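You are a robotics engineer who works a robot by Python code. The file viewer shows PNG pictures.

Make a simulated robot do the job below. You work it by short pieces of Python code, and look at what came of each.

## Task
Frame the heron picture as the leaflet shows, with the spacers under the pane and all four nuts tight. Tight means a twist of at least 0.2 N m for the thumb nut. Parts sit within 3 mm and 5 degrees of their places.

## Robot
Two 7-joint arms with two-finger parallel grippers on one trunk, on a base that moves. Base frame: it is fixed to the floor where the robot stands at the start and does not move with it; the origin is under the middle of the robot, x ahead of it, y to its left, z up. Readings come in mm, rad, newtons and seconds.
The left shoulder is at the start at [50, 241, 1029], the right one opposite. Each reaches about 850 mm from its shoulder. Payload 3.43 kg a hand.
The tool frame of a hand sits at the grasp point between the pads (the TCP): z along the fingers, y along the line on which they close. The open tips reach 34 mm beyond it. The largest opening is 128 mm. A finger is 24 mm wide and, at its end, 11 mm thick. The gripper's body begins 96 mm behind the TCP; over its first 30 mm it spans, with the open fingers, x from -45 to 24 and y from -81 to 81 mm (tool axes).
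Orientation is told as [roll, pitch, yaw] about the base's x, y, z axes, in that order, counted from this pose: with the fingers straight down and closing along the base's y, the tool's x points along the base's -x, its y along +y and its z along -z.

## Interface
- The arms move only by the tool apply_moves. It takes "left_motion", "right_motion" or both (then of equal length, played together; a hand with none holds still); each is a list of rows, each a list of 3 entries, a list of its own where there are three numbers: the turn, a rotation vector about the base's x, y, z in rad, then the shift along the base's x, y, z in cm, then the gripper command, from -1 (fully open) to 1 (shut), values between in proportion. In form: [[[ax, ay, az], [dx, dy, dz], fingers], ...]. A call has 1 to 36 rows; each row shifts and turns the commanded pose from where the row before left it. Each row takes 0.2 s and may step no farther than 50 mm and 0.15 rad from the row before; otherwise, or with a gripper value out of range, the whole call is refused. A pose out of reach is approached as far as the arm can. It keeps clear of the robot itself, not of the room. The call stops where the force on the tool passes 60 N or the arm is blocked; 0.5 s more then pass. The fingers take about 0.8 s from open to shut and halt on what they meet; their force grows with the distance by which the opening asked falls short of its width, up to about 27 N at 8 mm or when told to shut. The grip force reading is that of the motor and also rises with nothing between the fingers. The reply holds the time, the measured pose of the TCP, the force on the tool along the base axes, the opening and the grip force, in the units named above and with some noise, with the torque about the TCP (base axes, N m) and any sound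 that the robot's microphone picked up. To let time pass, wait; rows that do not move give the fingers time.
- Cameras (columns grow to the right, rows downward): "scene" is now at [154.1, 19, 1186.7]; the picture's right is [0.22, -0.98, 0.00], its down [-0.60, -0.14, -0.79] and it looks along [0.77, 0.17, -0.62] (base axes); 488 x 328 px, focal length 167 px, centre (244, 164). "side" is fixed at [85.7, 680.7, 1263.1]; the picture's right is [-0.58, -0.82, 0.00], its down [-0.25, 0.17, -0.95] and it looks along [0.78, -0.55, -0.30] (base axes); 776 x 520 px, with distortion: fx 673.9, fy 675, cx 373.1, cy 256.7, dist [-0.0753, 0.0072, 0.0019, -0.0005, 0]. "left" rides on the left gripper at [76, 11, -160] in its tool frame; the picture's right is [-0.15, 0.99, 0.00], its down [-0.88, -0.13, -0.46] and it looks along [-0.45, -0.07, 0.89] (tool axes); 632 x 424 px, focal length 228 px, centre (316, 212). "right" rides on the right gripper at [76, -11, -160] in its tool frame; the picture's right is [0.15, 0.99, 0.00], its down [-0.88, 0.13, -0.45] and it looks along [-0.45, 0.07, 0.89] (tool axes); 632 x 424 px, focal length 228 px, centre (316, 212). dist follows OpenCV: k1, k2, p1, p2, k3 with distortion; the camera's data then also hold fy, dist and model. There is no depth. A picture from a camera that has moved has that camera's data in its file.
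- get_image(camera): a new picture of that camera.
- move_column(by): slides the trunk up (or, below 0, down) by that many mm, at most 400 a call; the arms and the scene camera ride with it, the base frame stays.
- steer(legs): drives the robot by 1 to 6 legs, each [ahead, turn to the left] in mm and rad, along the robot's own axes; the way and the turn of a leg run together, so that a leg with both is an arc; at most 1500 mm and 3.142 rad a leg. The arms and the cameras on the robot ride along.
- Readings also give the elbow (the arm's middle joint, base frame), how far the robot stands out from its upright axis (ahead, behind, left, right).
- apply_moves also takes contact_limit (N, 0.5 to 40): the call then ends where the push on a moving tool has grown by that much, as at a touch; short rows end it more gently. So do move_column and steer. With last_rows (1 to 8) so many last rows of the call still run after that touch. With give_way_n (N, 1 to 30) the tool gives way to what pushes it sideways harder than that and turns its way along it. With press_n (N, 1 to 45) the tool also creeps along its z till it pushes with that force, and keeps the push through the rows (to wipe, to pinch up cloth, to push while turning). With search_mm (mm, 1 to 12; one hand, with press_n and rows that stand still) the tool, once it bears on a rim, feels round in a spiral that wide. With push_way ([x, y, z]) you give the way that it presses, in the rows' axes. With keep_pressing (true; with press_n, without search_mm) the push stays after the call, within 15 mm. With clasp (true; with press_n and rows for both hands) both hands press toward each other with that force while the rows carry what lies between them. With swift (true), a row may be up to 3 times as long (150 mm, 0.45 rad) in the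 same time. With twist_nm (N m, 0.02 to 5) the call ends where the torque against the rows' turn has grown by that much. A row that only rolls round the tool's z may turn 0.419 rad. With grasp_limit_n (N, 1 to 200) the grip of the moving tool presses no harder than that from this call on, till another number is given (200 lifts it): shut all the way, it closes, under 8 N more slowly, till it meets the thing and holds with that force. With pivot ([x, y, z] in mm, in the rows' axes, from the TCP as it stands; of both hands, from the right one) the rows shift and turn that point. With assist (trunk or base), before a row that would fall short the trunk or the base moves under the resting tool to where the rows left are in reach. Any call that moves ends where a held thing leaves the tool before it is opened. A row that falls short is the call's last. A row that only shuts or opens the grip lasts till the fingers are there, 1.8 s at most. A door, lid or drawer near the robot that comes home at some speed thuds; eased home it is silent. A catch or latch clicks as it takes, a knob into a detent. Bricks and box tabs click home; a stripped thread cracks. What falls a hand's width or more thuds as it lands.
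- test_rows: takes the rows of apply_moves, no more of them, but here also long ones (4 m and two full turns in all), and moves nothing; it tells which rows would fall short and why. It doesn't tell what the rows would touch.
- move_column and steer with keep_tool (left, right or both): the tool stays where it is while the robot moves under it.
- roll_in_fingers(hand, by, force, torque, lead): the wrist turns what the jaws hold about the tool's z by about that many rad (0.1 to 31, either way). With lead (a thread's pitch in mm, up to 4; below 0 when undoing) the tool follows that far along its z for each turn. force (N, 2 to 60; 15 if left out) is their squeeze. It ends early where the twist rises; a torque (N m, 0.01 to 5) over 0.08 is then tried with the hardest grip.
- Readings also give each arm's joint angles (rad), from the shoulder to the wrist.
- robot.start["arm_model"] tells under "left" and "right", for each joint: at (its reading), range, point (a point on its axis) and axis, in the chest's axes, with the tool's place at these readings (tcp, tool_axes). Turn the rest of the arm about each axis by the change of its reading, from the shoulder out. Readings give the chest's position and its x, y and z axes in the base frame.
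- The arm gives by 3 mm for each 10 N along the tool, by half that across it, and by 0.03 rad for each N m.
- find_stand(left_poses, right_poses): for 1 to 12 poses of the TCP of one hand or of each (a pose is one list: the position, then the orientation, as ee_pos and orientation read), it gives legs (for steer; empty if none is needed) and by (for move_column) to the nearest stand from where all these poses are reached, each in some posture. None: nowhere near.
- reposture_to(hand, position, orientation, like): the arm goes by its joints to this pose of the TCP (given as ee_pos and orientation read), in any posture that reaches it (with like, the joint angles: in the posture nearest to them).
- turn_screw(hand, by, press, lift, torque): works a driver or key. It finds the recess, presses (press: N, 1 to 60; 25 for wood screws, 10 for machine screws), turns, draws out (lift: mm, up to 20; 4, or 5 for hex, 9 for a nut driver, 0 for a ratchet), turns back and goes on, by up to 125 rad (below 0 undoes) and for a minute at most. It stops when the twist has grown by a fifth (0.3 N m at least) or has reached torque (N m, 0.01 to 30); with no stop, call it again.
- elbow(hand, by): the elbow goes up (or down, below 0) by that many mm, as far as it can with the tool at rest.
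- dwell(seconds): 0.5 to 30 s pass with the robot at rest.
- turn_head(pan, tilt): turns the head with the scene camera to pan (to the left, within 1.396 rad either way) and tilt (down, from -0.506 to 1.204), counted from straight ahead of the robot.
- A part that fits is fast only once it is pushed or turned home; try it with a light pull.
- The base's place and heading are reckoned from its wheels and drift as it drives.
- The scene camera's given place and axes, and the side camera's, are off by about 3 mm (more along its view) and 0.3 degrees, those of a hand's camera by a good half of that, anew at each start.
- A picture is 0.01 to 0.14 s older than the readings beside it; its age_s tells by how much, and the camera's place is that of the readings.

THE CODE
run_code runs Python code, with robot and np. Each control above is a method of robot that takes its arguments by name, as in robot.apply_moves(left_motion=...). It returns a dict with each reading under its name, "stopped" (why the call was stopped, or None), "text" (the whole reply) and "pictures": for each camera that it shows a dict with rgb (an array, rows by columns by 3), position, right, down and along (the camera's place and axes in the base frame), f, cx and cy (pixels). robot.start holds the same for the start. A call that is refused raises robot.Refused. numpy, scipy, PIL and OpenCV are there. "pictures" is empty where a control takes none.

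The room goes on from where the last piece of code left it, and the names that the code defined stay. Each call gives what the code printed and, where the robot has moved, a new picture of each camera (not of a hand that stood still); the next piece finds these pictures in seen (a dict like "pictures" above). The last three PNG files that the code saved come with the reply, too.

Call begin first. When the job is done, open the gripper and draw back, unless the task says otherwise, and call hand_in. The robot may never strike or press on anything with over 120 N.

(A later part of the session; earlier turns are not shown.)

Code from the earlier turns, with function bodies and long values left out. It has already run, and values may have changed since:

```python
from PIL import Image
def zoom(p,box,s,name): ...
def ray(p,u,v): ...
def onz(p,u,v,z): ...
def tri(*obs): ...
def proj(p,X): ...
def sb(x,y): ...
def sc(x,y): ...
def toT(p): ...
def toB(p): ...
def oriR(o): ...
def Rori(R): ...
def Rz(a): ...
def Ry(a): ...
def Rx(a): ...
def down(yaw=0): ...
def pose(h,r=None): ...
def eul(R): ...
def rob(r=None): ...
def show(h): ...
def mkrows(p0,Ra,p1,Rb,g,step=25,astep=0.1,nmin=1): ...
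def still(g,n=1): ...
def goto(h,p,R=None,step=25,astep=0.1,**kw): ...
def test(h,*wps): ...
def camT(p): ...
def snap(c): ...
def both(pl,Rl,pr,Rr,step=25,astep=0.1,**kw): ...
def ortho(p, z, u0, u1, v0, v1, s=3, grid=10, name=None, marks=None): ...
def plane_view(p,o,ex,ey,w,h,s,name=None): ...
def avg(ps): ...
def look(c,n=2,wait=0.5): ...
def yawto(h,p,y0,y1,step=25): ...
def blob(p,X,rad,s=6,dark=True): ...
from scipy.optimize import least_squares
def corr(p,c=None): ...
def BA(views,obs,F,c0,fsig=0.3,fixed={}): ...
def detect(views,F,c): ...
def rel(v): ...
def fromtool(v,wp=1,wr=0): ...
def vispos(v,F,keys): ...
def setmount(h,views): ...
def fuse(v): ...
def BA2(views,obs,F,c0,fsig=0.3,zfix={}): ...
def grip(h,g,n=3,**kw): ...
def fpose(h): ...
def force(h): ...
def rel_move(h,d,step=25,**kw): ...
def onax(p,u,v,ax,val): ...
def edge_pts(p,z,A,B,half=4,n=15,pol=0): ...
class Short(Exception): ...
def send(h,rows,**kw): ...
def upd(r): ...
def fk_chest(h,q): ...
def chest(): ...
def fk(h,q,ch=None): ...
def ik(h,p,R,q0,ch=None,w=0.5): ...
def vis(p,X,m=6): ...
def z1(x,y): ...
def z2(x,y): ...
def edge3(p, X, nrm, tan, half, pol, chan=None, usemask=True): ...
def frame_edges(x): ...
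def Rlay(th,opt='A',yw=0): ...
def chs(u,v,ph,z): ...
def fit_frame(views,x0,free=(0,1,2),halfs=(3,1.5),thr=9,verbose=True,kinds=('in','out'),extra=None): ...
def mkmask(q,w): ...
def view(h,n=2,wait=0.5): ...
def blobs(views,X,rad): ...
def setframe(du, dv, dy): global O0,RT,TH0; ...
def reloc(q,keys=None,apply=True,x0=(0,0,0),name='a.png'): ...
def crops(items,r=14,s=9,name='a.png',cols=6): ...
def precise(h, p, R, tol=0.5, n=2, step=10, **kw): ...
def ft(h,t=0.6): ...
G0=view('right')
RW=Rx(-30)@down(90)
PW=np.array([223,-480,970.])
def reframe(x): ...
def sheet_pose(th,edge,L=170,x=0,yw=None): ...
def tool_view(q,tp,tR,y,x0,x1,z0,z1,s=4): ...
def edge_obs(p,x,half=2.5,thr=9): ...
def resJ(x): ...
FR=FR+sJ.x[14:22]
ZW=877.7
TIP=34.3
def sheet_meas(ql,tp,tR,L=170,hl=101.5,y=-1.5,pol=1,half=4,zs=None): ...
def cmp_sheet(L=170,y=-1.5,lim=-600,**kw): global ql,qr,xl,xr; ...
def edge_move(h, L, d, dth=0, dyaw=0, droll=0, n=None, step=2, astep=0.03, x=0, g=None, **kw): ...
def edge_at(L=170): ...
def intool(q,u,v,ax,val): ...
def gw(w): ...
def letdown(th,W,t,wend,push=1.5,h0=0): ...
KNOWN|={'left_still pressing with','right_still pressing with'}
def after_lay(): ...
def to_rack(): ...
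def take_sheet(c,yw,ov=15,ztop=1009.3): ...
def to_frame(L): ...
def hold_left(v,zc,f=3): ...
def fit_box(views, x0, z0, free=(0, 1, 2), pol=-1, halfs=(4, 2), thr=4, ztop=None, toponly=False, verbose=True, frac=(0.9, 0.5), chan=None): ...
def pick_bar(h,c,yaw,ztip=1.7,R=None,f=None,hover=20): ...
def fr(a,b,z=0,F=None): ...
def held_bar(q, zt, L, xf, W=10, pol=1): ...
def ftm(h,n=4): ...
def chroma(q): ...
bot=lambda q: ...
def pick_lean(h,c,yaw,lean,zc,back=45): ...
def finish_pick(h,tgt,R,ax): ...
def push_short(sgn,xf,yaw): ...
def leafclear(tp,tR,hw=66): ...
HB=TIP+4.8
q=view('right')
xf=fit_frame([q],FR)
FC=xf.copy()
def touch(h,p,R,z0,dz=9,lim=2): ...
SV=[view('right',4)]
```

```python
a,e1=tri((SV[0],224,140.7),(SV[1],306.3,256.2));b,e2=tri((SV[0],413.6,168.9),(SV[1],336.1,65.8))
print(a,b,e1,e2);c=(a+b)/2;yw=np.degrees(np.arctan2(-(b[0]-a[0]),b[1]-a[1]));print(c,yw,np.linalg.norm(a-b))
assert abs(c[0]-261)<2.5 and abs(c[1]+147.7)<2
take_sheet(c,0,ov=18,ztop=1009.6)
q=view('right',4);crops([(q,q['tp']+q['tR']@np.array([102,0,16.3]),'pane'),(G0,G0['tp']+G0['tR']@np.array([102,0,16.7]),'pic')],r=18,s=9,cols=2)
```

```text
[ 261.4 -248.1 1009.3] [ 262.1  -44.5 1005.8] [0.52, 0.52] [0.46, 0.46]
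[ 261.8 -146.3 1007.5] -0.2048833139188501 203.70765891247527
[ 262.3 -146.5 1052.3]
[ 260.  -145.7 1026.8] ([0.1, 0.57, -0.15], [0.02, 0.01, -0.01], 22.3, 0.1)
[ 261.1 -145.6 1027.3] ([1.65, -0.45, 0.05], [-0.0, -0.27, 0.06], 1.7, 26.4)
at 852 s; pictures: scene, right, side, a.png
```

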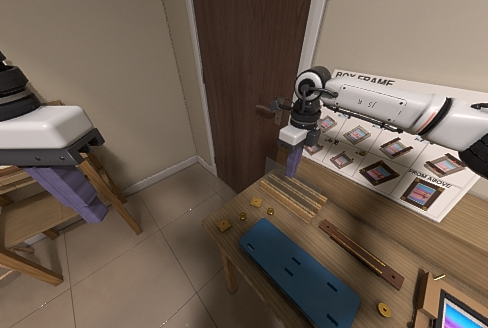

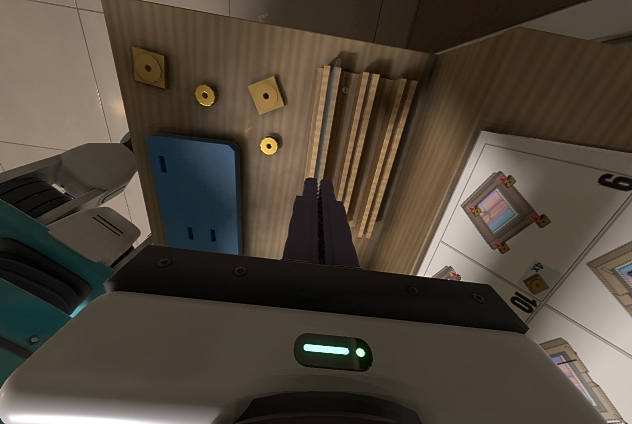

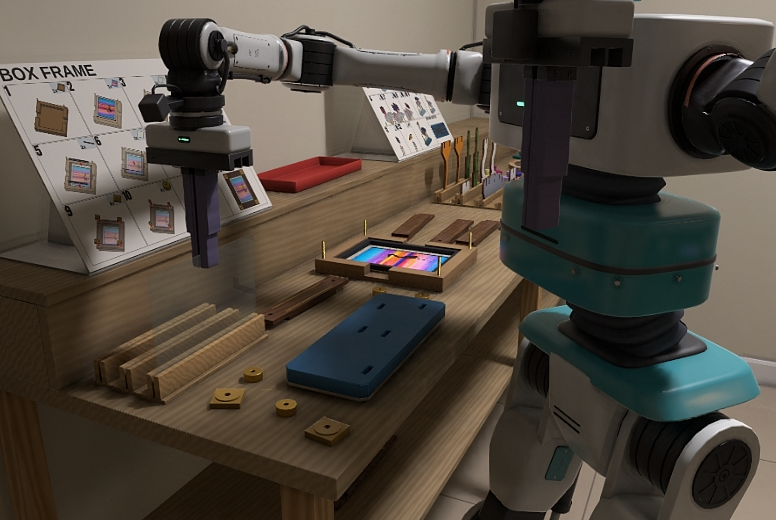

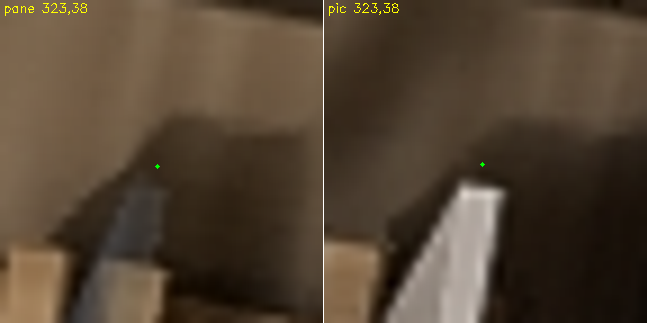

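```python
rel_move('right',[1.2,0,0]);print(ft('right'))
rel_move('right',[0,0,62],step=4,contact_limit=6)
print(ft('right'));show('right')
assert pose('right')[0][2]>1084
def to_frame(L):
    rel_move('right',[10,-245,0],step=12)
    goto('right',[245,-410,1138],down(-90),step=12)
    upd(robot.steer(legs=[[0,float(np.radians(0.8-rob()[2]))]]));print(rob())
    goto('right',[212,-660,1138],down(-180),step=12,astep=0.06)
    p,R=sheet_pose(45,[212.5,-600,945],L);goto('right',p,R,step=10,astep=0.04)
    grip('left',-1,1)
    goto('left',[190,-400,1100],down(60),step=20)
    goto('left',PW+[0,30,40],RW,step=15,astep=0.08)
    goto('left',PW,RW,step=15)
to_frame(171)
print(ft('right'))
ql=view('left',3);qr=view('right',3)
a=ortho(ql,ZW,70,360,-770,-470,2.5,20);b=ortho(qr,ZW,70,360,-770,-470,2.5,20)
Image.fromarray(np.hstack([a,b])).save('a.png')
```

```text
([0.45, -0.34, 0.3], [0.02, -0.05, 0.04], 1.7, 27.1)
([0.02, 0.33, -0.86], [0.0, -0.01, 0.01], 1.7, 27.2)
right p [ 263.  -145.8 1087.5] e [  0.1   0.  -90.1] F [-0.6 -0.6 -0.6] T [0.0, -0.01, 0.01] open 1.7 gf 27.2 q [1.759, 0.456, -1.499, 1.307, -1.445, 1.763, 0.12] elb [ 278.8 -440.4 1262.4]
[-211.2 -432.8   -0.3]
([-0.16, 0.08, -1.19], [-0.05, -0.04, 0.0], 1.7, 26.8)
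at 883 s; pictures: scene, right, left, side, a.png
```

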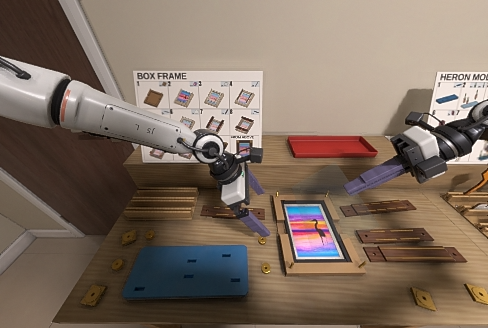

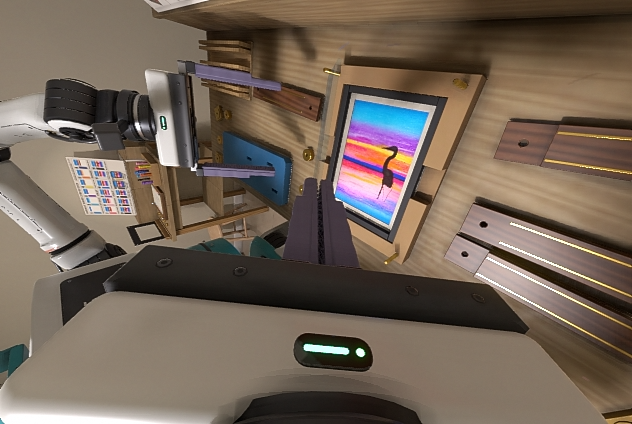

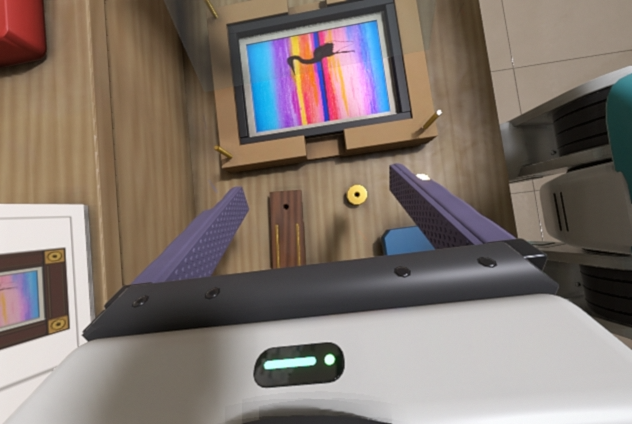

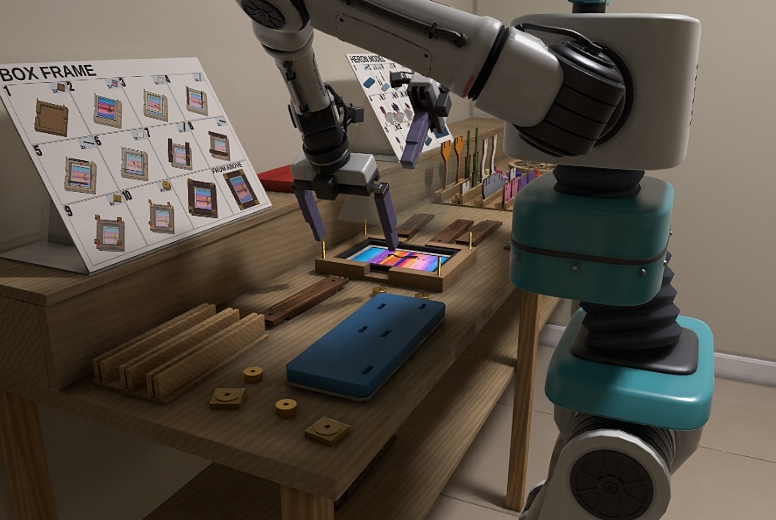

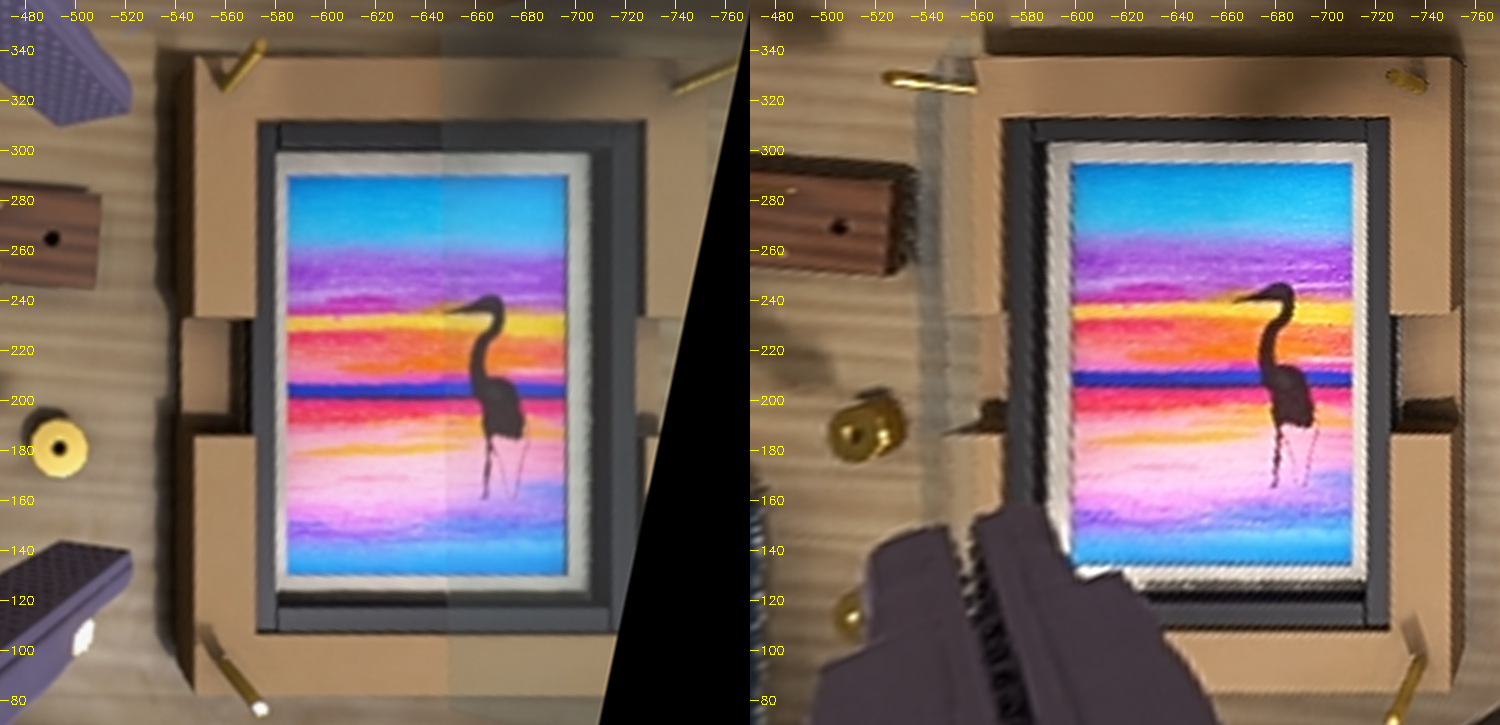

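```python
def fit_frame2(views,x0,free=(0,1,2),halfs=(3,1.5),thr=9,verbose=True,extra=None):
    x=np.array(x0,float);free=list(free)
    for half in halfs:
        obs=[];E=frame_edges(x)
        for i,p in enumerate(views):
            for j,(X,n,t,k) in enumerate(E):
                vd=p['position']-X;loc=Rz(-x[2])@(X-[x[0],x[1],0])
                inner=k=='in' and abs(loc[1])<80
                if not inner and -(vd@n)/vd[2]<0.12: continue
                if extra and not extra(p,X): continue
                e=edge3(p,X,n,t,half,1)
                if e and e[1]>thr: obs.append((i,j,ray(p,*e[0])))
        xs=x[free].copy()
        def res(y):
            xx=x.copy();xx[free]=xs+y;E=frame_edges(xx);r=[]
            for i,j,(o,d) in obs:
                X,n,t,k=E[j];Pt=o+d*(X[2]-o[2])/d[2];r.append((Pt-X)@n)
            return np.r_[r,y*0.03]
        s=least_squares(res,np.zeros(len(free)),loss='soft_l1',f_scale=0.3,bounds=(-half*1.5,half*1.5));x[free]=xs+s.x
    if verbose:
        cov=np.linalg.pinv(s.jac.T@s.jac)*0.3**2
        print('frame',np.round(x[free],2).tolist(),'n',len(obs),'med',round(float(np.median(np.abs(s.fun))),2),'sd',np.round(np.sqrt(np.diag(cov)),2).tolist())
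    return x
x0=FR.copy();x0[:3]=[209.5,-650,0]
xl=fit_frame2([ql],x0);fit_frame2([ql],xl,free=(0,1,2,3))
x0[:3]=[210,-648,0];xr=fit_frame2([qr],x0);fit_frame2([qr],xr,free=(0,1,2,3))
x=xl.copy();x[:3]=(xl[:3]*2+xr[:3])/3;reframe(x)
LS=171
p,R=sheet_pose(35,[213.4,-577,888],LS)
print(precise('right',p,R,step=6)[0]-p)
def cmp_pane(L,zs=None):
    global ql,qr,xl
    ql=view('left',4);qr=view('right',1)
    xl=fit_frame2([ql],FR)
    m=sheet_meas(chroma(ql),qr['tp'],qr['tR'],L,y=-1.5,pol=-1,zs=zs,half=3);print({k:np.round(v,2).tolist() for k,v in m.items()})
    cs=[qr['tp']+qr['tR']@np.array([m[k][0],-1.5,m['far'][0]]) for k in('x+','x-')]
    loc=[Rz(-xl[2])@(c-np.array([xl[0],xl[1],0])) for c in cs]
    print('corners',loc,'centre a',round((loc[0][0]+loc[1][0])/2,2),'len',round(loc[0][0]-loc[1][0],2));return loc
loc=cmp_pane(LS)
a=ortho(ql,ZW,70,360,-700,-520,3,20);b=tool_view(ql,qr['tp'],qr['tR'],-1.5,-145,145,0,200,3).transpose(1,0,2)
Image.fromarray(np.hstack([a,b])).save('a.png')
```

```text
frame [208.97, -650.23, -0.16] n 60 med 0.18 sd [0.07, 0.07, 0.05]
frame [209.0, -650.02, -0.14, 878.03] n 60 med 0.19 sd [0.07, 0.11, 0.05, 0.15]
frame [210.13, -648.23, 0.04] n 61 med 0.1 sd [0.08, 0.05, 0.04]
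frame [210.04, -648.04, 0.04, 877.14] n 61 med 0.08 sd [0.08, 0.08, 0.04, 0.17]
[-0.8 -0.5  0.5]
frame [212.24, -646.11, 0.44] n 60 med 0.2 sd [0.07, 0.08, 0.05]
{'x+': [99.31, -2.53, 12.0], 'x-': [-101.45, 0.81, 12.0], 'far': [171.8, -0.04, 15.0]}
corners [array([100.5,  69.9, 889.2]), array([-100.3,   70.6,  889.6])] centre a 0.09 len 200.77
at 889 s; pictures: scene, right, side, a.png
```

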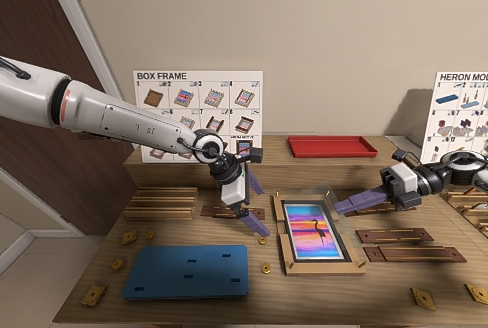

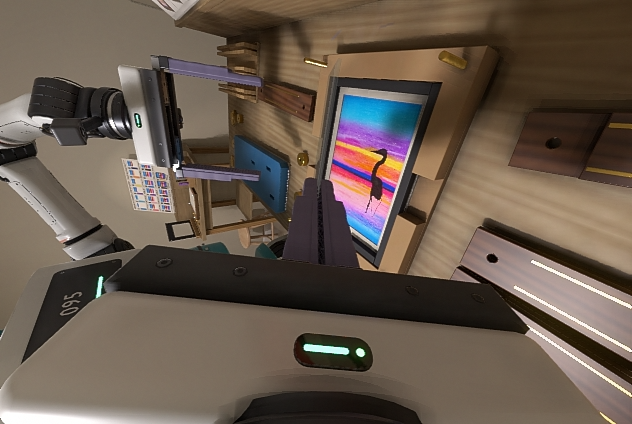

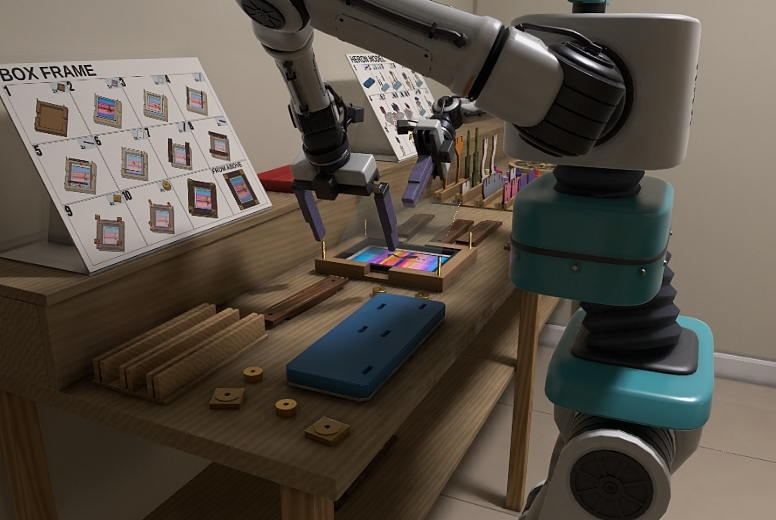

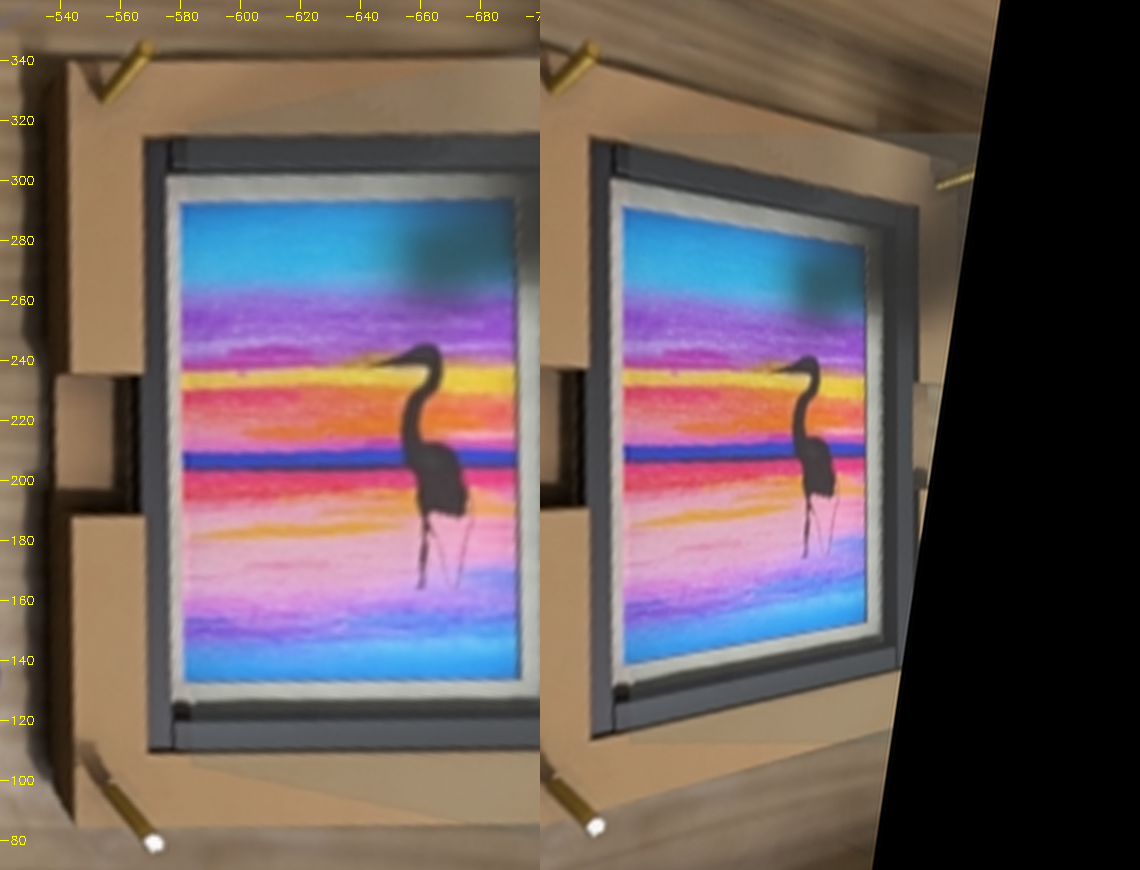

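```python
def pane_sides(zs,n=3):
    global ql,qr,xl
    ql=view('left',4);qr=view('right',1);xl=fit_frame2([ql],FR);cq=chroma(ql)
    tp,tR=qr['tp'],qr['tR'];ex,ey,ez=tR.T;o=tp-1.5*ey;out=[]
    for s in(1,-1):
        pts=[]
        for z in zs:
            e=edge3(cq,o+(s*102-0.85)*ex+z*ez,-s*ex,ez,2.5,-1)
            if e and e[1]>3:
                a,d=ray(ql,*e[0]);Pt=a+d*((o-a)@ey)/(d@ey);pts.append(Rz(-xl[2])@(Pt-[xl[0],xl[1],0]))
        pts=np.array(pts);out.append(pts);print(s,np.round(pts[:,0],1).tolist(),'b',pts[[0,-1],1])
    c=(np.median(out[0][:,0])+np.median(out[1][:,0]))/2;print('centre',round(c,2),'len',round(np.median(out[0][:,0])-np.median(out[1][:,0]),2));return c
c=pane_sides(np.arange(110,158,4))
b=tool_view(ql,qr['tp'],qr['tR'],-1.5,-120,120,120,200,4).transpose(1,0,2).astype(float)
Image.fromarray(np.clip((b-90)*2+110,0,255).astype(np.uint8)).save('a.png');print(edge_at(LS))
```

```text
frame [212.25, -646.12, 0.43] n 60 med 0.2 sd [0.07, 0.07, 0.05]
1 [101.2, 101.6, 101.5, 101.5, 101.3, 101.7, 100.9, 100.9, 100.9, 101.4, 100.6, 100.7] b [19.3 55.4]
-1 [-100.9, -100.8, -100.8, -100.8, -100.8, -101.0, -100.7, -100.8, -100.9, -100.9, -100.6, -100.7] b [19.9 56. ]
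centre 0.26 len 202.05
(array([ 212.9, -577.4,  888.6]), array([ -55.1,   -0.1, -179.7]))
at 891 s; pictures: scene, side, a.png
```

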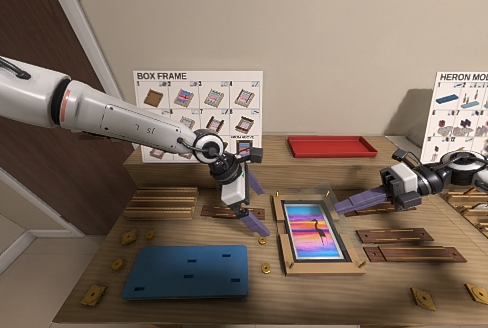

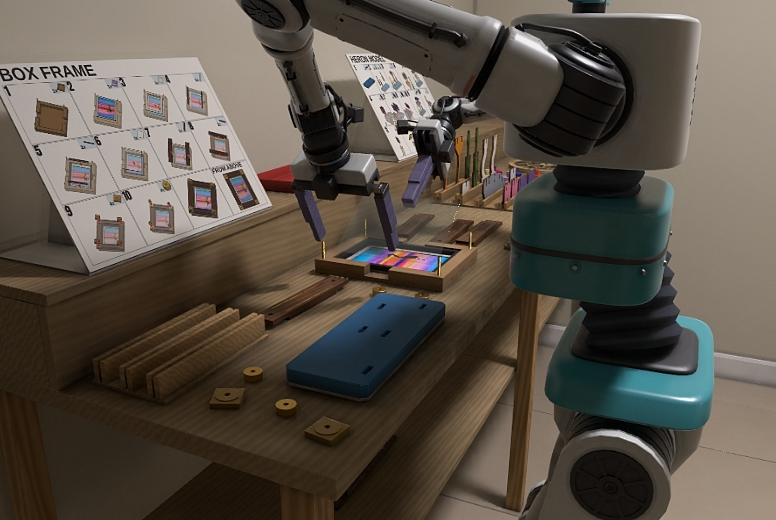

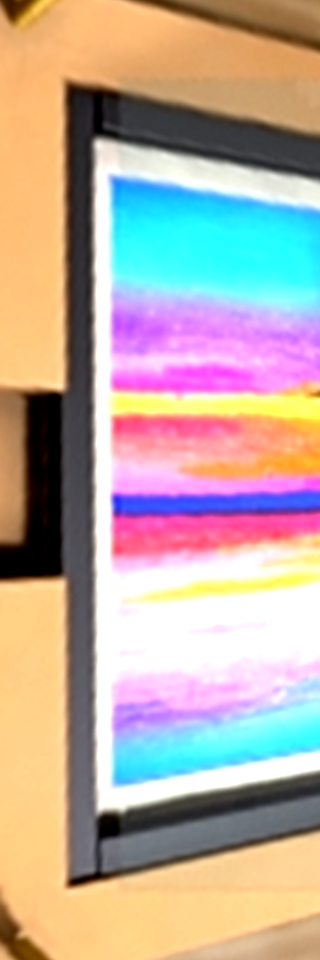

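```python
LS=171.5
edge_move('right',LS,[-0.2,3,-4],dth=16,astep=0.02,contact_limit=2)
print(edge_at(LS),ft('right'))
c=pane_sides(np.arange(70,150,8))
if abs(c)>0.35:
    edge_move('right',LS,[-c,0,0]);c=pane_sides(np.arange(70,150,8))
print(edge_at(LS))
edge_move('right',LS,[0,0,-11],step=0.5,contact_limit=1.0)
print(edge_at(LS),ftm('right',2))
c=pane_sides(np.arange(60,130,8))
a=ortho(ql,ZW,70,360,-760,-520,3,20);Image.fromarray(a).save('a.png')
```

```text
(array([ 213.1, -572.9,  883.2]), array([ -71. ,    0. , -179.8])) ([-0.3, -0.37, -0.76], [-0.07, -0.02, 0.0], 1.7, 27.0)
frame [212.2, -646.16, 0.39] n 59 med 0.19 sd [0.07, 0.08, 0.05]
1 [101.0, 101.0, 100.8, 101.0, 101.1, 101.4, 101.2, 101.0, 101.0, 101.0] b [-22.6  45.5]
-1 [-101.6, -101.6, -101.8, -101.8, -101.3, -101.2, -101.4, -101.3, -101.4, -101.1] b [-22.   46.1]
centre -0.17 len 202.41
(array([ 213.1, -573. ,  883.2]), array([ -71. ,    0. , -179.8]))
>> stopped in row 18 (right hand): the force on the tool changed by as much as was asked; the commanded pose now lies on the row's line, as far along as the tool got
(array([ 213.4, -572.9,  876.4]), array([ -71.1,    0. , -179.7])) (array([ 0.3,  0.1, -0.3]), array([ 0., -0.,  0.]))
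frame [212.29, -646.14, 0.37] n 58 med 0.23 sd [0.07, 0.08, 0.05]
1 [101.5, 101.5, 101.5, 101.5, 101.3, 101.5, 101.7, 101.4, 100.9] b [-32.   28.6]
-1 [-101.1, -101.6, -101.3, -101.0, -101.0, -101.0, -101.0, -100.9] b [-24.  29.]
centre 0.22 len 202.52
at 903 s; pictures: scene, right, side, a.png
```

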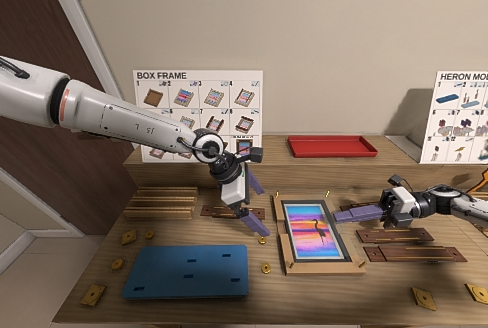

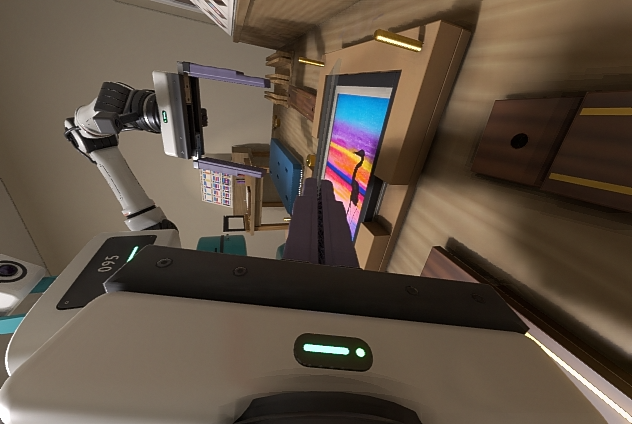

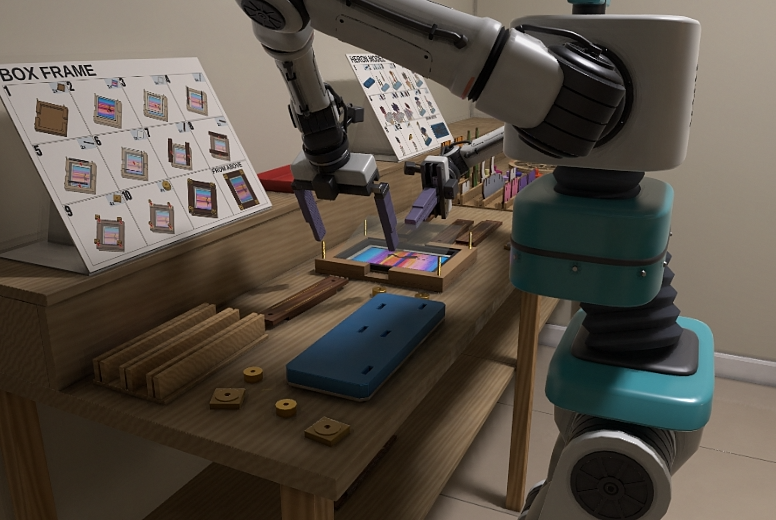

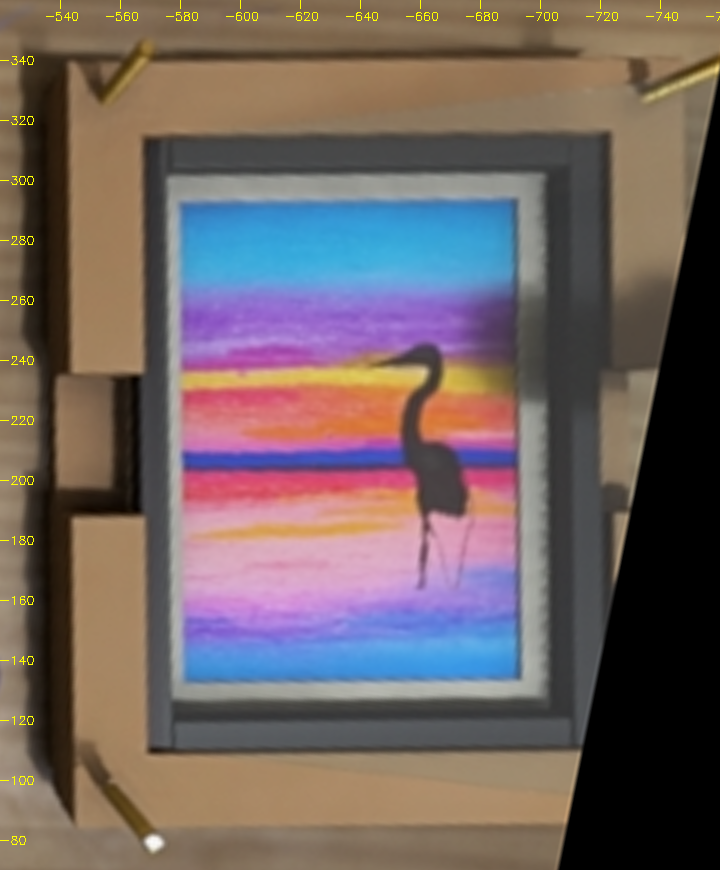

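```python
edge_move('right',LS,[0,7,0.3],step=0.4,contact_limit=1.5)
print(edge_at(LS),ftm('right',2))
c=pane_sides(np.arange(60,130,8))
a=ortho(ql,ZW,70,360,-620,-520,4,20)
b=np.array(zoom(qr,(290,40,400,240),1160/200,'b.png'))
Image.fromarray(np.hstack([a,b])).save('b.png')
```

```text
>> stopped in row 17 (right hand): the force on the tool changed by as much as was asked; the commanded pose now lies on the row's line, as far along as the tool got
(array([ 211.9, -567.4,  877. ]), array([ -71.1,    0. , -179.8])) (array([ 0.1, -0.2, -0.4]), array([-0. , -0. , -0.1]))
frame [212.24, -646.08, 0.4] n 58 med 0.19 sd [0.07, 0.08, 0.05]
1 [100.3, 100.3, 100.4, 100.3, 100.4, 100.2, 100.6, 100.0, 100.1] b [-26.7  33.8]
-1 [-102.0, -102.1, -102.0, -101.9, -101.8, -101.7, -101.8, -102.2] b [-18.4  34.6]
centre -0.8 len 202.22
at 910 s; pictures: scene, right, side, b.png
```

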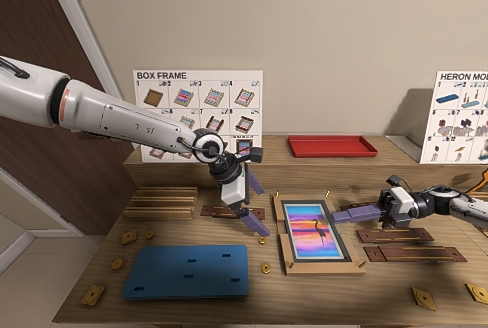

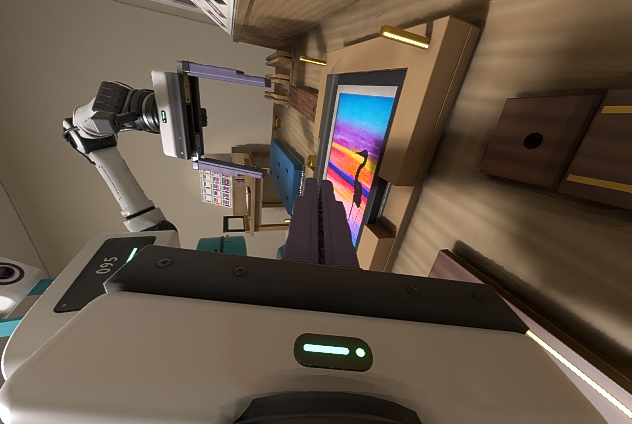

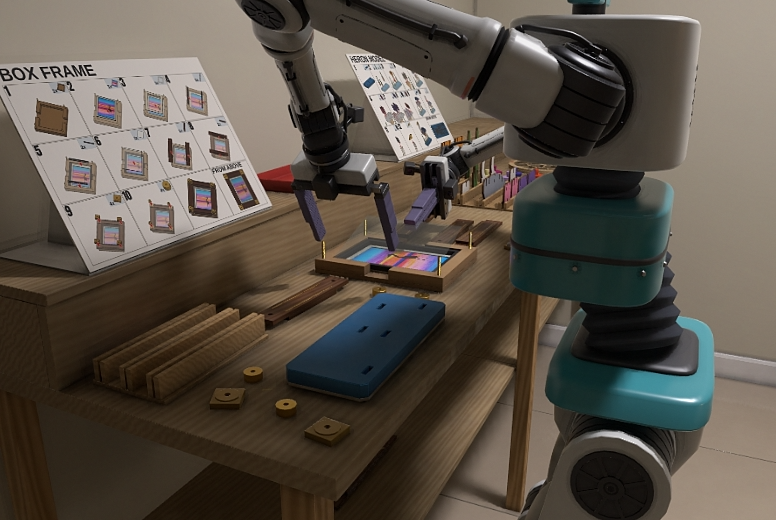

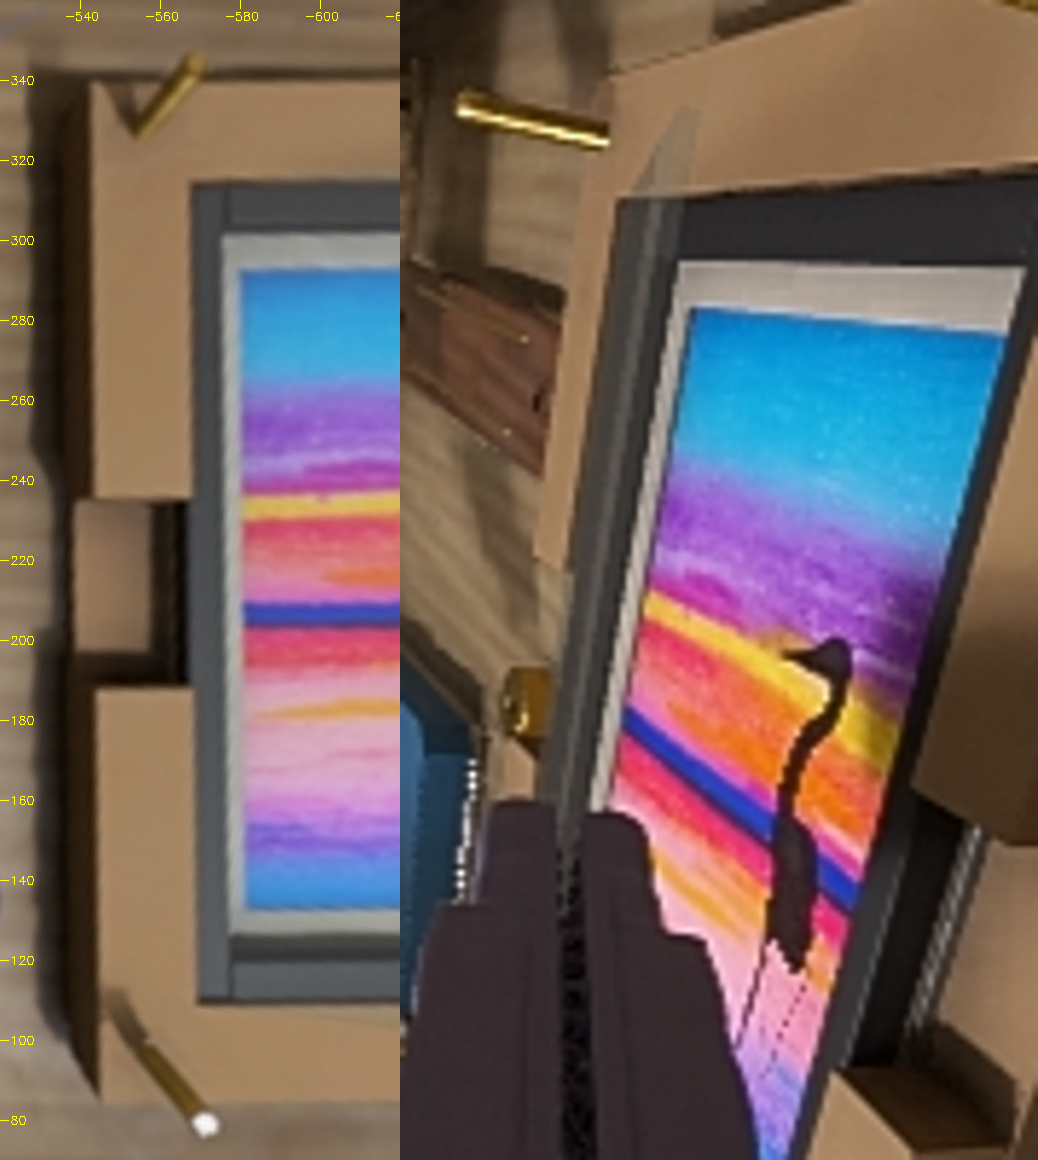

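```python
edge_move('right',LS,[0.7,-0.8,0])
edge_move('right',LS,[0,0,-3],step=0.4,contact_limit=0.9)
e=edge_at(LS);print(e,ft('right'))
c=pane_sides(np.arange(60,130,8))
assert e[0][2]<878 and abs(c)<1
letdown(19,153,2.7,64,push=1.2)
e=edge_at(LS);print(e,ft('right'))
rel_move('right',[0,0,-(e[0][2]+2.5-877.0)],step=0.5,contact_limit=1.5)
print(edge_at(LS),ft('right'))
ql=view('left',3);qr=view('right',3);a=ortho(ql,ZW,70,360,-760,-520,3,20)
b=np.array(zoom(qr,(270,10,490,280),870/270,'b.png'))[:870]
Image.fromarray(np.hstack([a,b[:a.shape[0]]])).save('b.png')
```

```text
>> stopped in row 4 (right hand): the force on the tool changed by as much as was asked; the commanded pose now lies on the row's line, as far along as the tool got
(array([ 212.8, -568.1,  876.3]), array([ -71.1,   -0. , -179.6])) ([-0.25, -0.06, -0.11], [0.05, 0.02, 0.06], 1.7, 27.1)
frame [212.26, -646.05, 0.39] n 58 med 0.2 sd [0.07, 0.07, 0.05]
1 [101.4, 101.4, 101.4, 101.5, 101.5, 101.4, 101.1, 101.3, 101.3] b [-27.1  33.4]
-1 [-101.1, -101.0, -100.8, -101.2, -101.0, -101.1, -101.0, -101.0] b [-19.4  33.6]
centre 0.17 len 202.39
shift 4.267820680235376
(array([ 213.5, -563.7,  875.4]), array([ -70.9,    0.2, -179.8])) ([0.22, -0.46, -0.38], [0.01, -0.0, 0.02], 64.5, 0.4)
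(array([ 212.4, -564.2,  873.6]), array([ -71. ,    0. , -179.7])) ([0.24, -0.15, -0.15], [-0.03, -0.03, 0.0], 64.5, 0.0)
at 924 s; pictures: scene, right, side, b.png
```

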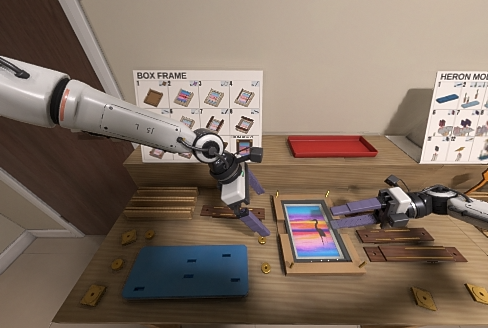

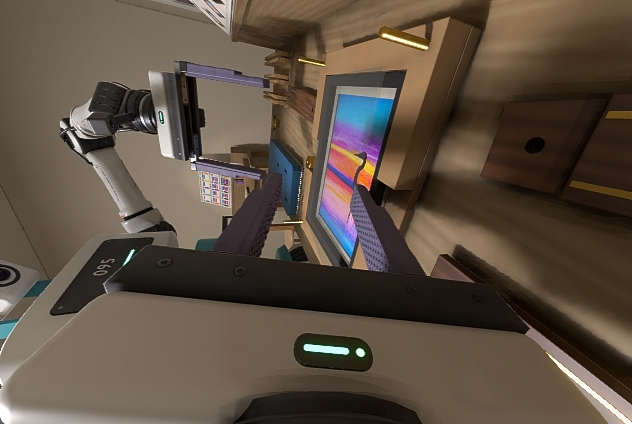

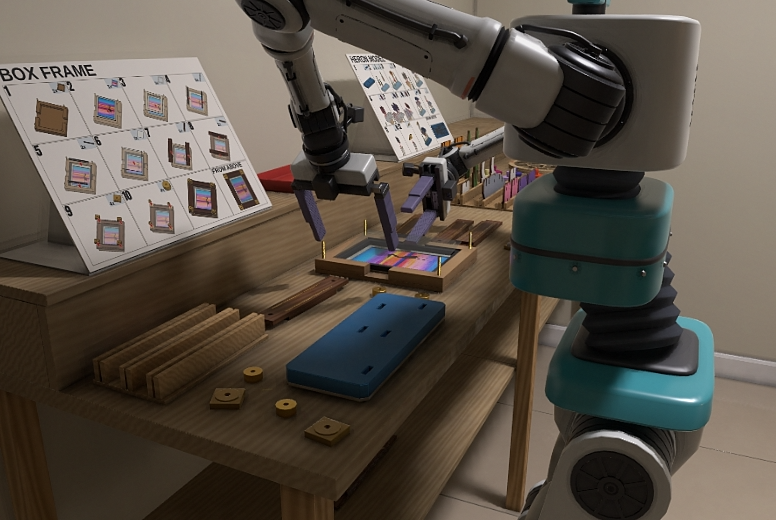

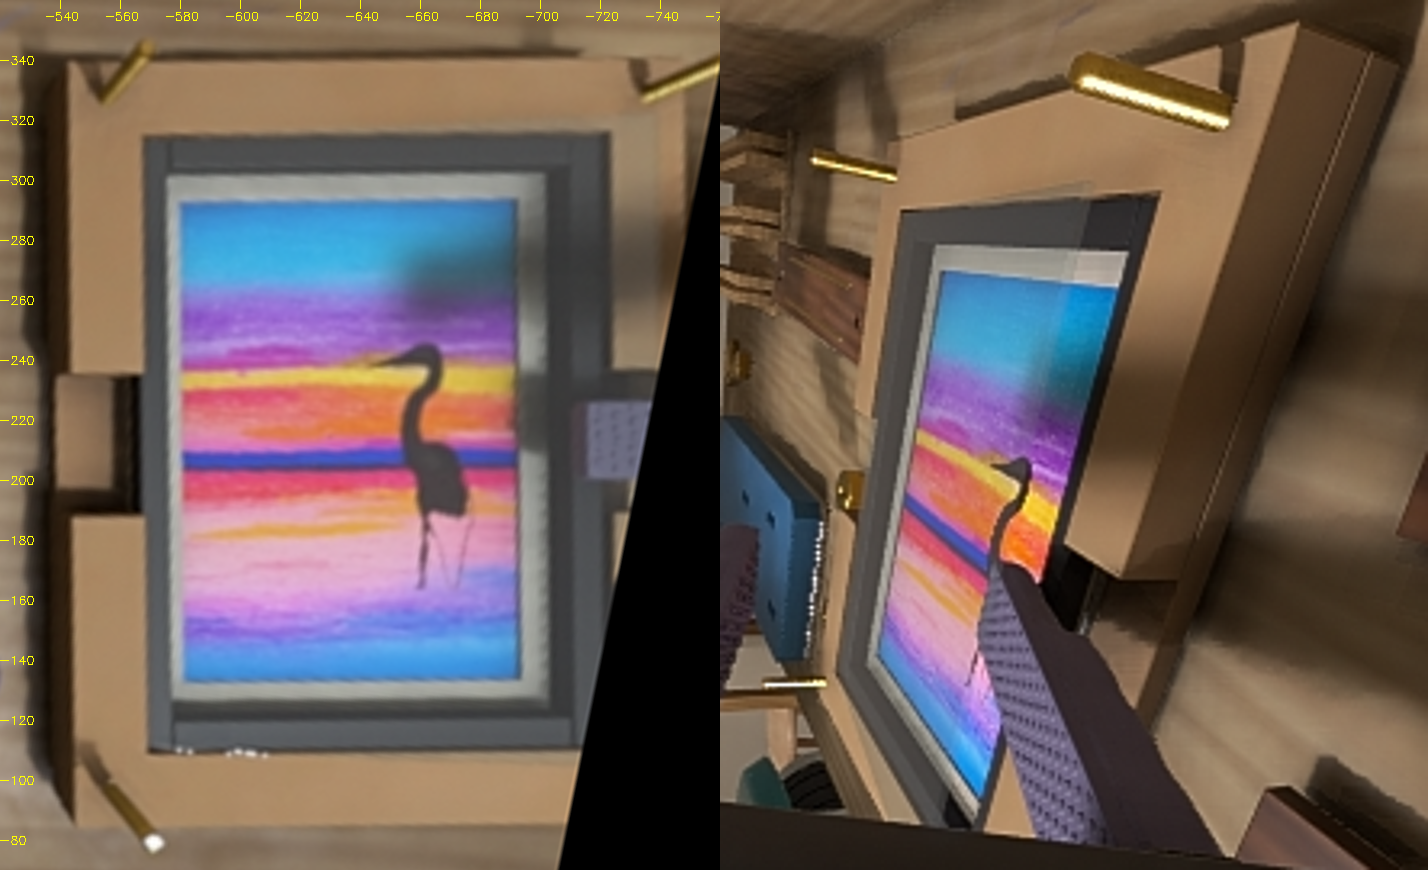

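```python
hold_left(-574,881,4)
rel_move('right',[0,0,0.6])
rel_move('right',[0,-14,0],step=1)
print(ft('right'),ft('left'),pose('left')[0]);q1=view('right')
rel_move('right',[0,-16,0],step=1)
print(ft('right'),ft('left'),pose('left')[0]);q2=view('right')
a=np.array(zoom(q1,(270,10,490,280),3,'b.png'));b=np.array(zoom(q2,(270,10,490,280),3,'b.png'))
Image.fromarray(np.hstack([a,b])).save('b.png')
```

```text
[ 213.2 -574.1  921. ]
>> stopped in row 11 (left hand): the force on the tool changed by as much as was asked; the commanded pose now lies on the row's line, as far along as the tool got
[ 213.2 -574.8  915.2] ([-0.16, 0.18, 0.18], [0.03, 0.01, 0.02], 0.0, 19.5)
[ 212.8 -575.1  914.1] ([-0.47, 0.83, 4.43], [-0.06, -0.04, -0.01], 0.0, 20.1) ([0.19, -0.16, -1.14], [-0.05, -0.02, 0.01], 64.6, 0.0)
([0.19, 0.01, -1.15], [0.01, -0.03, -0.01], 64.6, 0.3) ([-0.07, -0.36, 4.34], [-0.04, -0.0, -0.04], 0.0, 20.0) [ 213.7 -575.   913.9]
([0.07, -0.27, -0.21], [0.0, -0.01, 0.02], 64.4, 0.1) ([0.17, 0.26, 4.62], [-0.02, 0.0, 0.0], 0.0, 20.1) [ 212.3 -575.9  912.2]
at 950 s; pictures: scene, right, left, side, b.png
```

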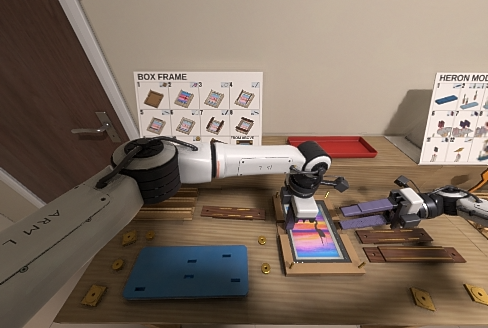

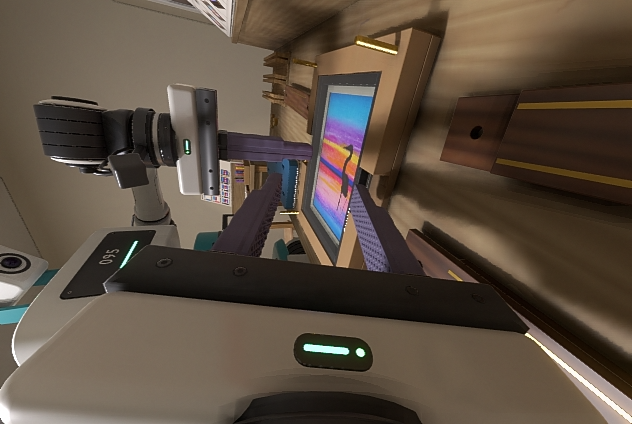

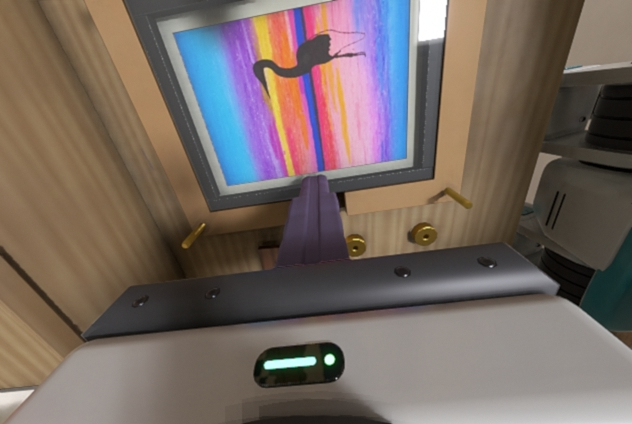

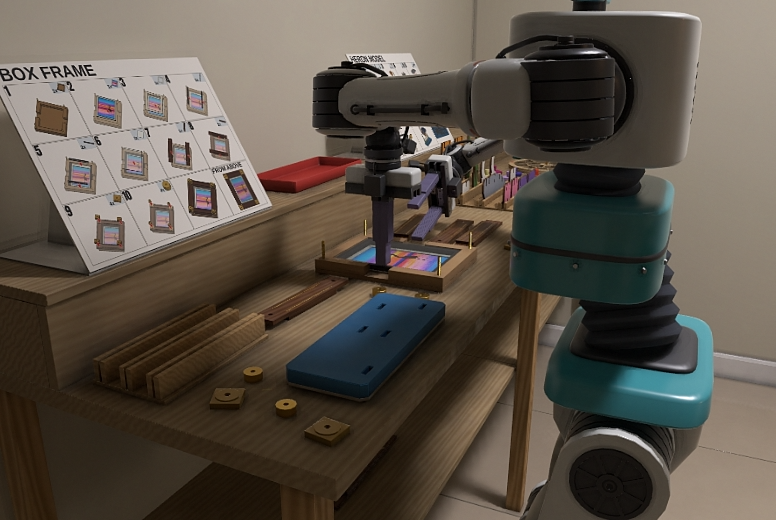

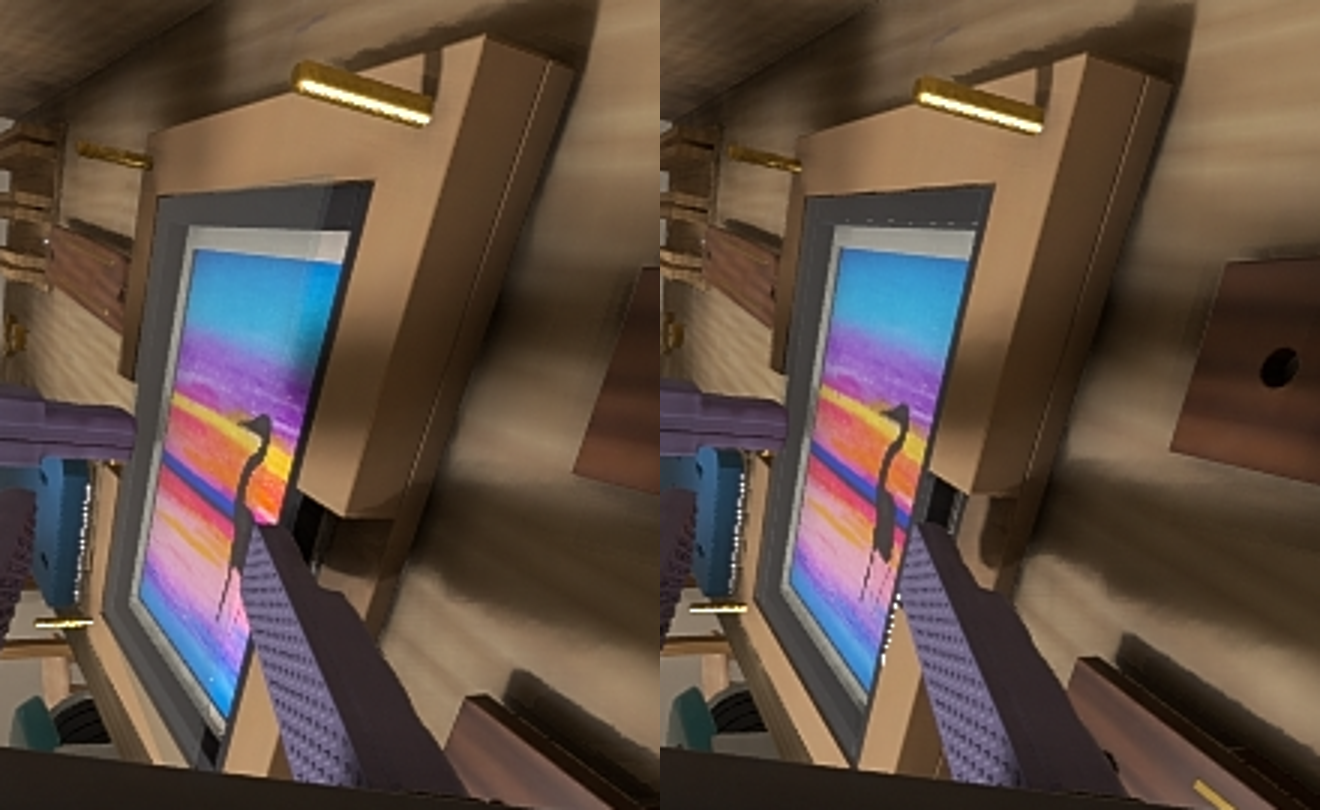

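```python
KNOWN|={'stopped in row %d (%s hand)'%(i,h) for i in range(1,37) for h in('left','right')}
after_lay()
grip('right',-1,1)
goto('right',[170,-645,1000],down(-180))
q=view('right');x=fit_frame2([q],FR)
goto('right',[200,-660,1000],down(-90))
q2=view('right');x2=fit_frame2([q2],FR)
a=ortho(q,878,70,360,-770,-520,2.6,20);b=ortho(q2,878,70,360,-770,-520,2.6,20);Image.fromarray(np.hstack([a,b])).save('a.png')
FC=(x+x2)/2;grip('right',1,1)
for nm,a,b in[('near R',-85,-60),('far R',85,-60),('far L',85,60),('near L',-85,60),('wall',-60,90)]:
    print(nm,touch('right',fr(a,b,0,FC),down(-90+FC[2]),880))
```

```text
frame [212.59, -644.32, 0.52] n 60 med 0.1 sd [0.06, 0.06, 0.04]
frame [211.9, -644.8, 0.5] n 50 med 0.1 sd [0.07, 0.07, 0.05]
near R (array([ 128.4, -704.7,  877.7]), True)
far R (array([ 297.2, -704. ,  877.6]), True)
far L (array([ 298. , -583.4,  877.8]), True)
near L (array([ 125.3, -584.5,  877.7]), True)
wall (array([ 152.4, -556.2,  878.8]), True)
at 1016 s; pictures: scene, right, left, side, a.png
```

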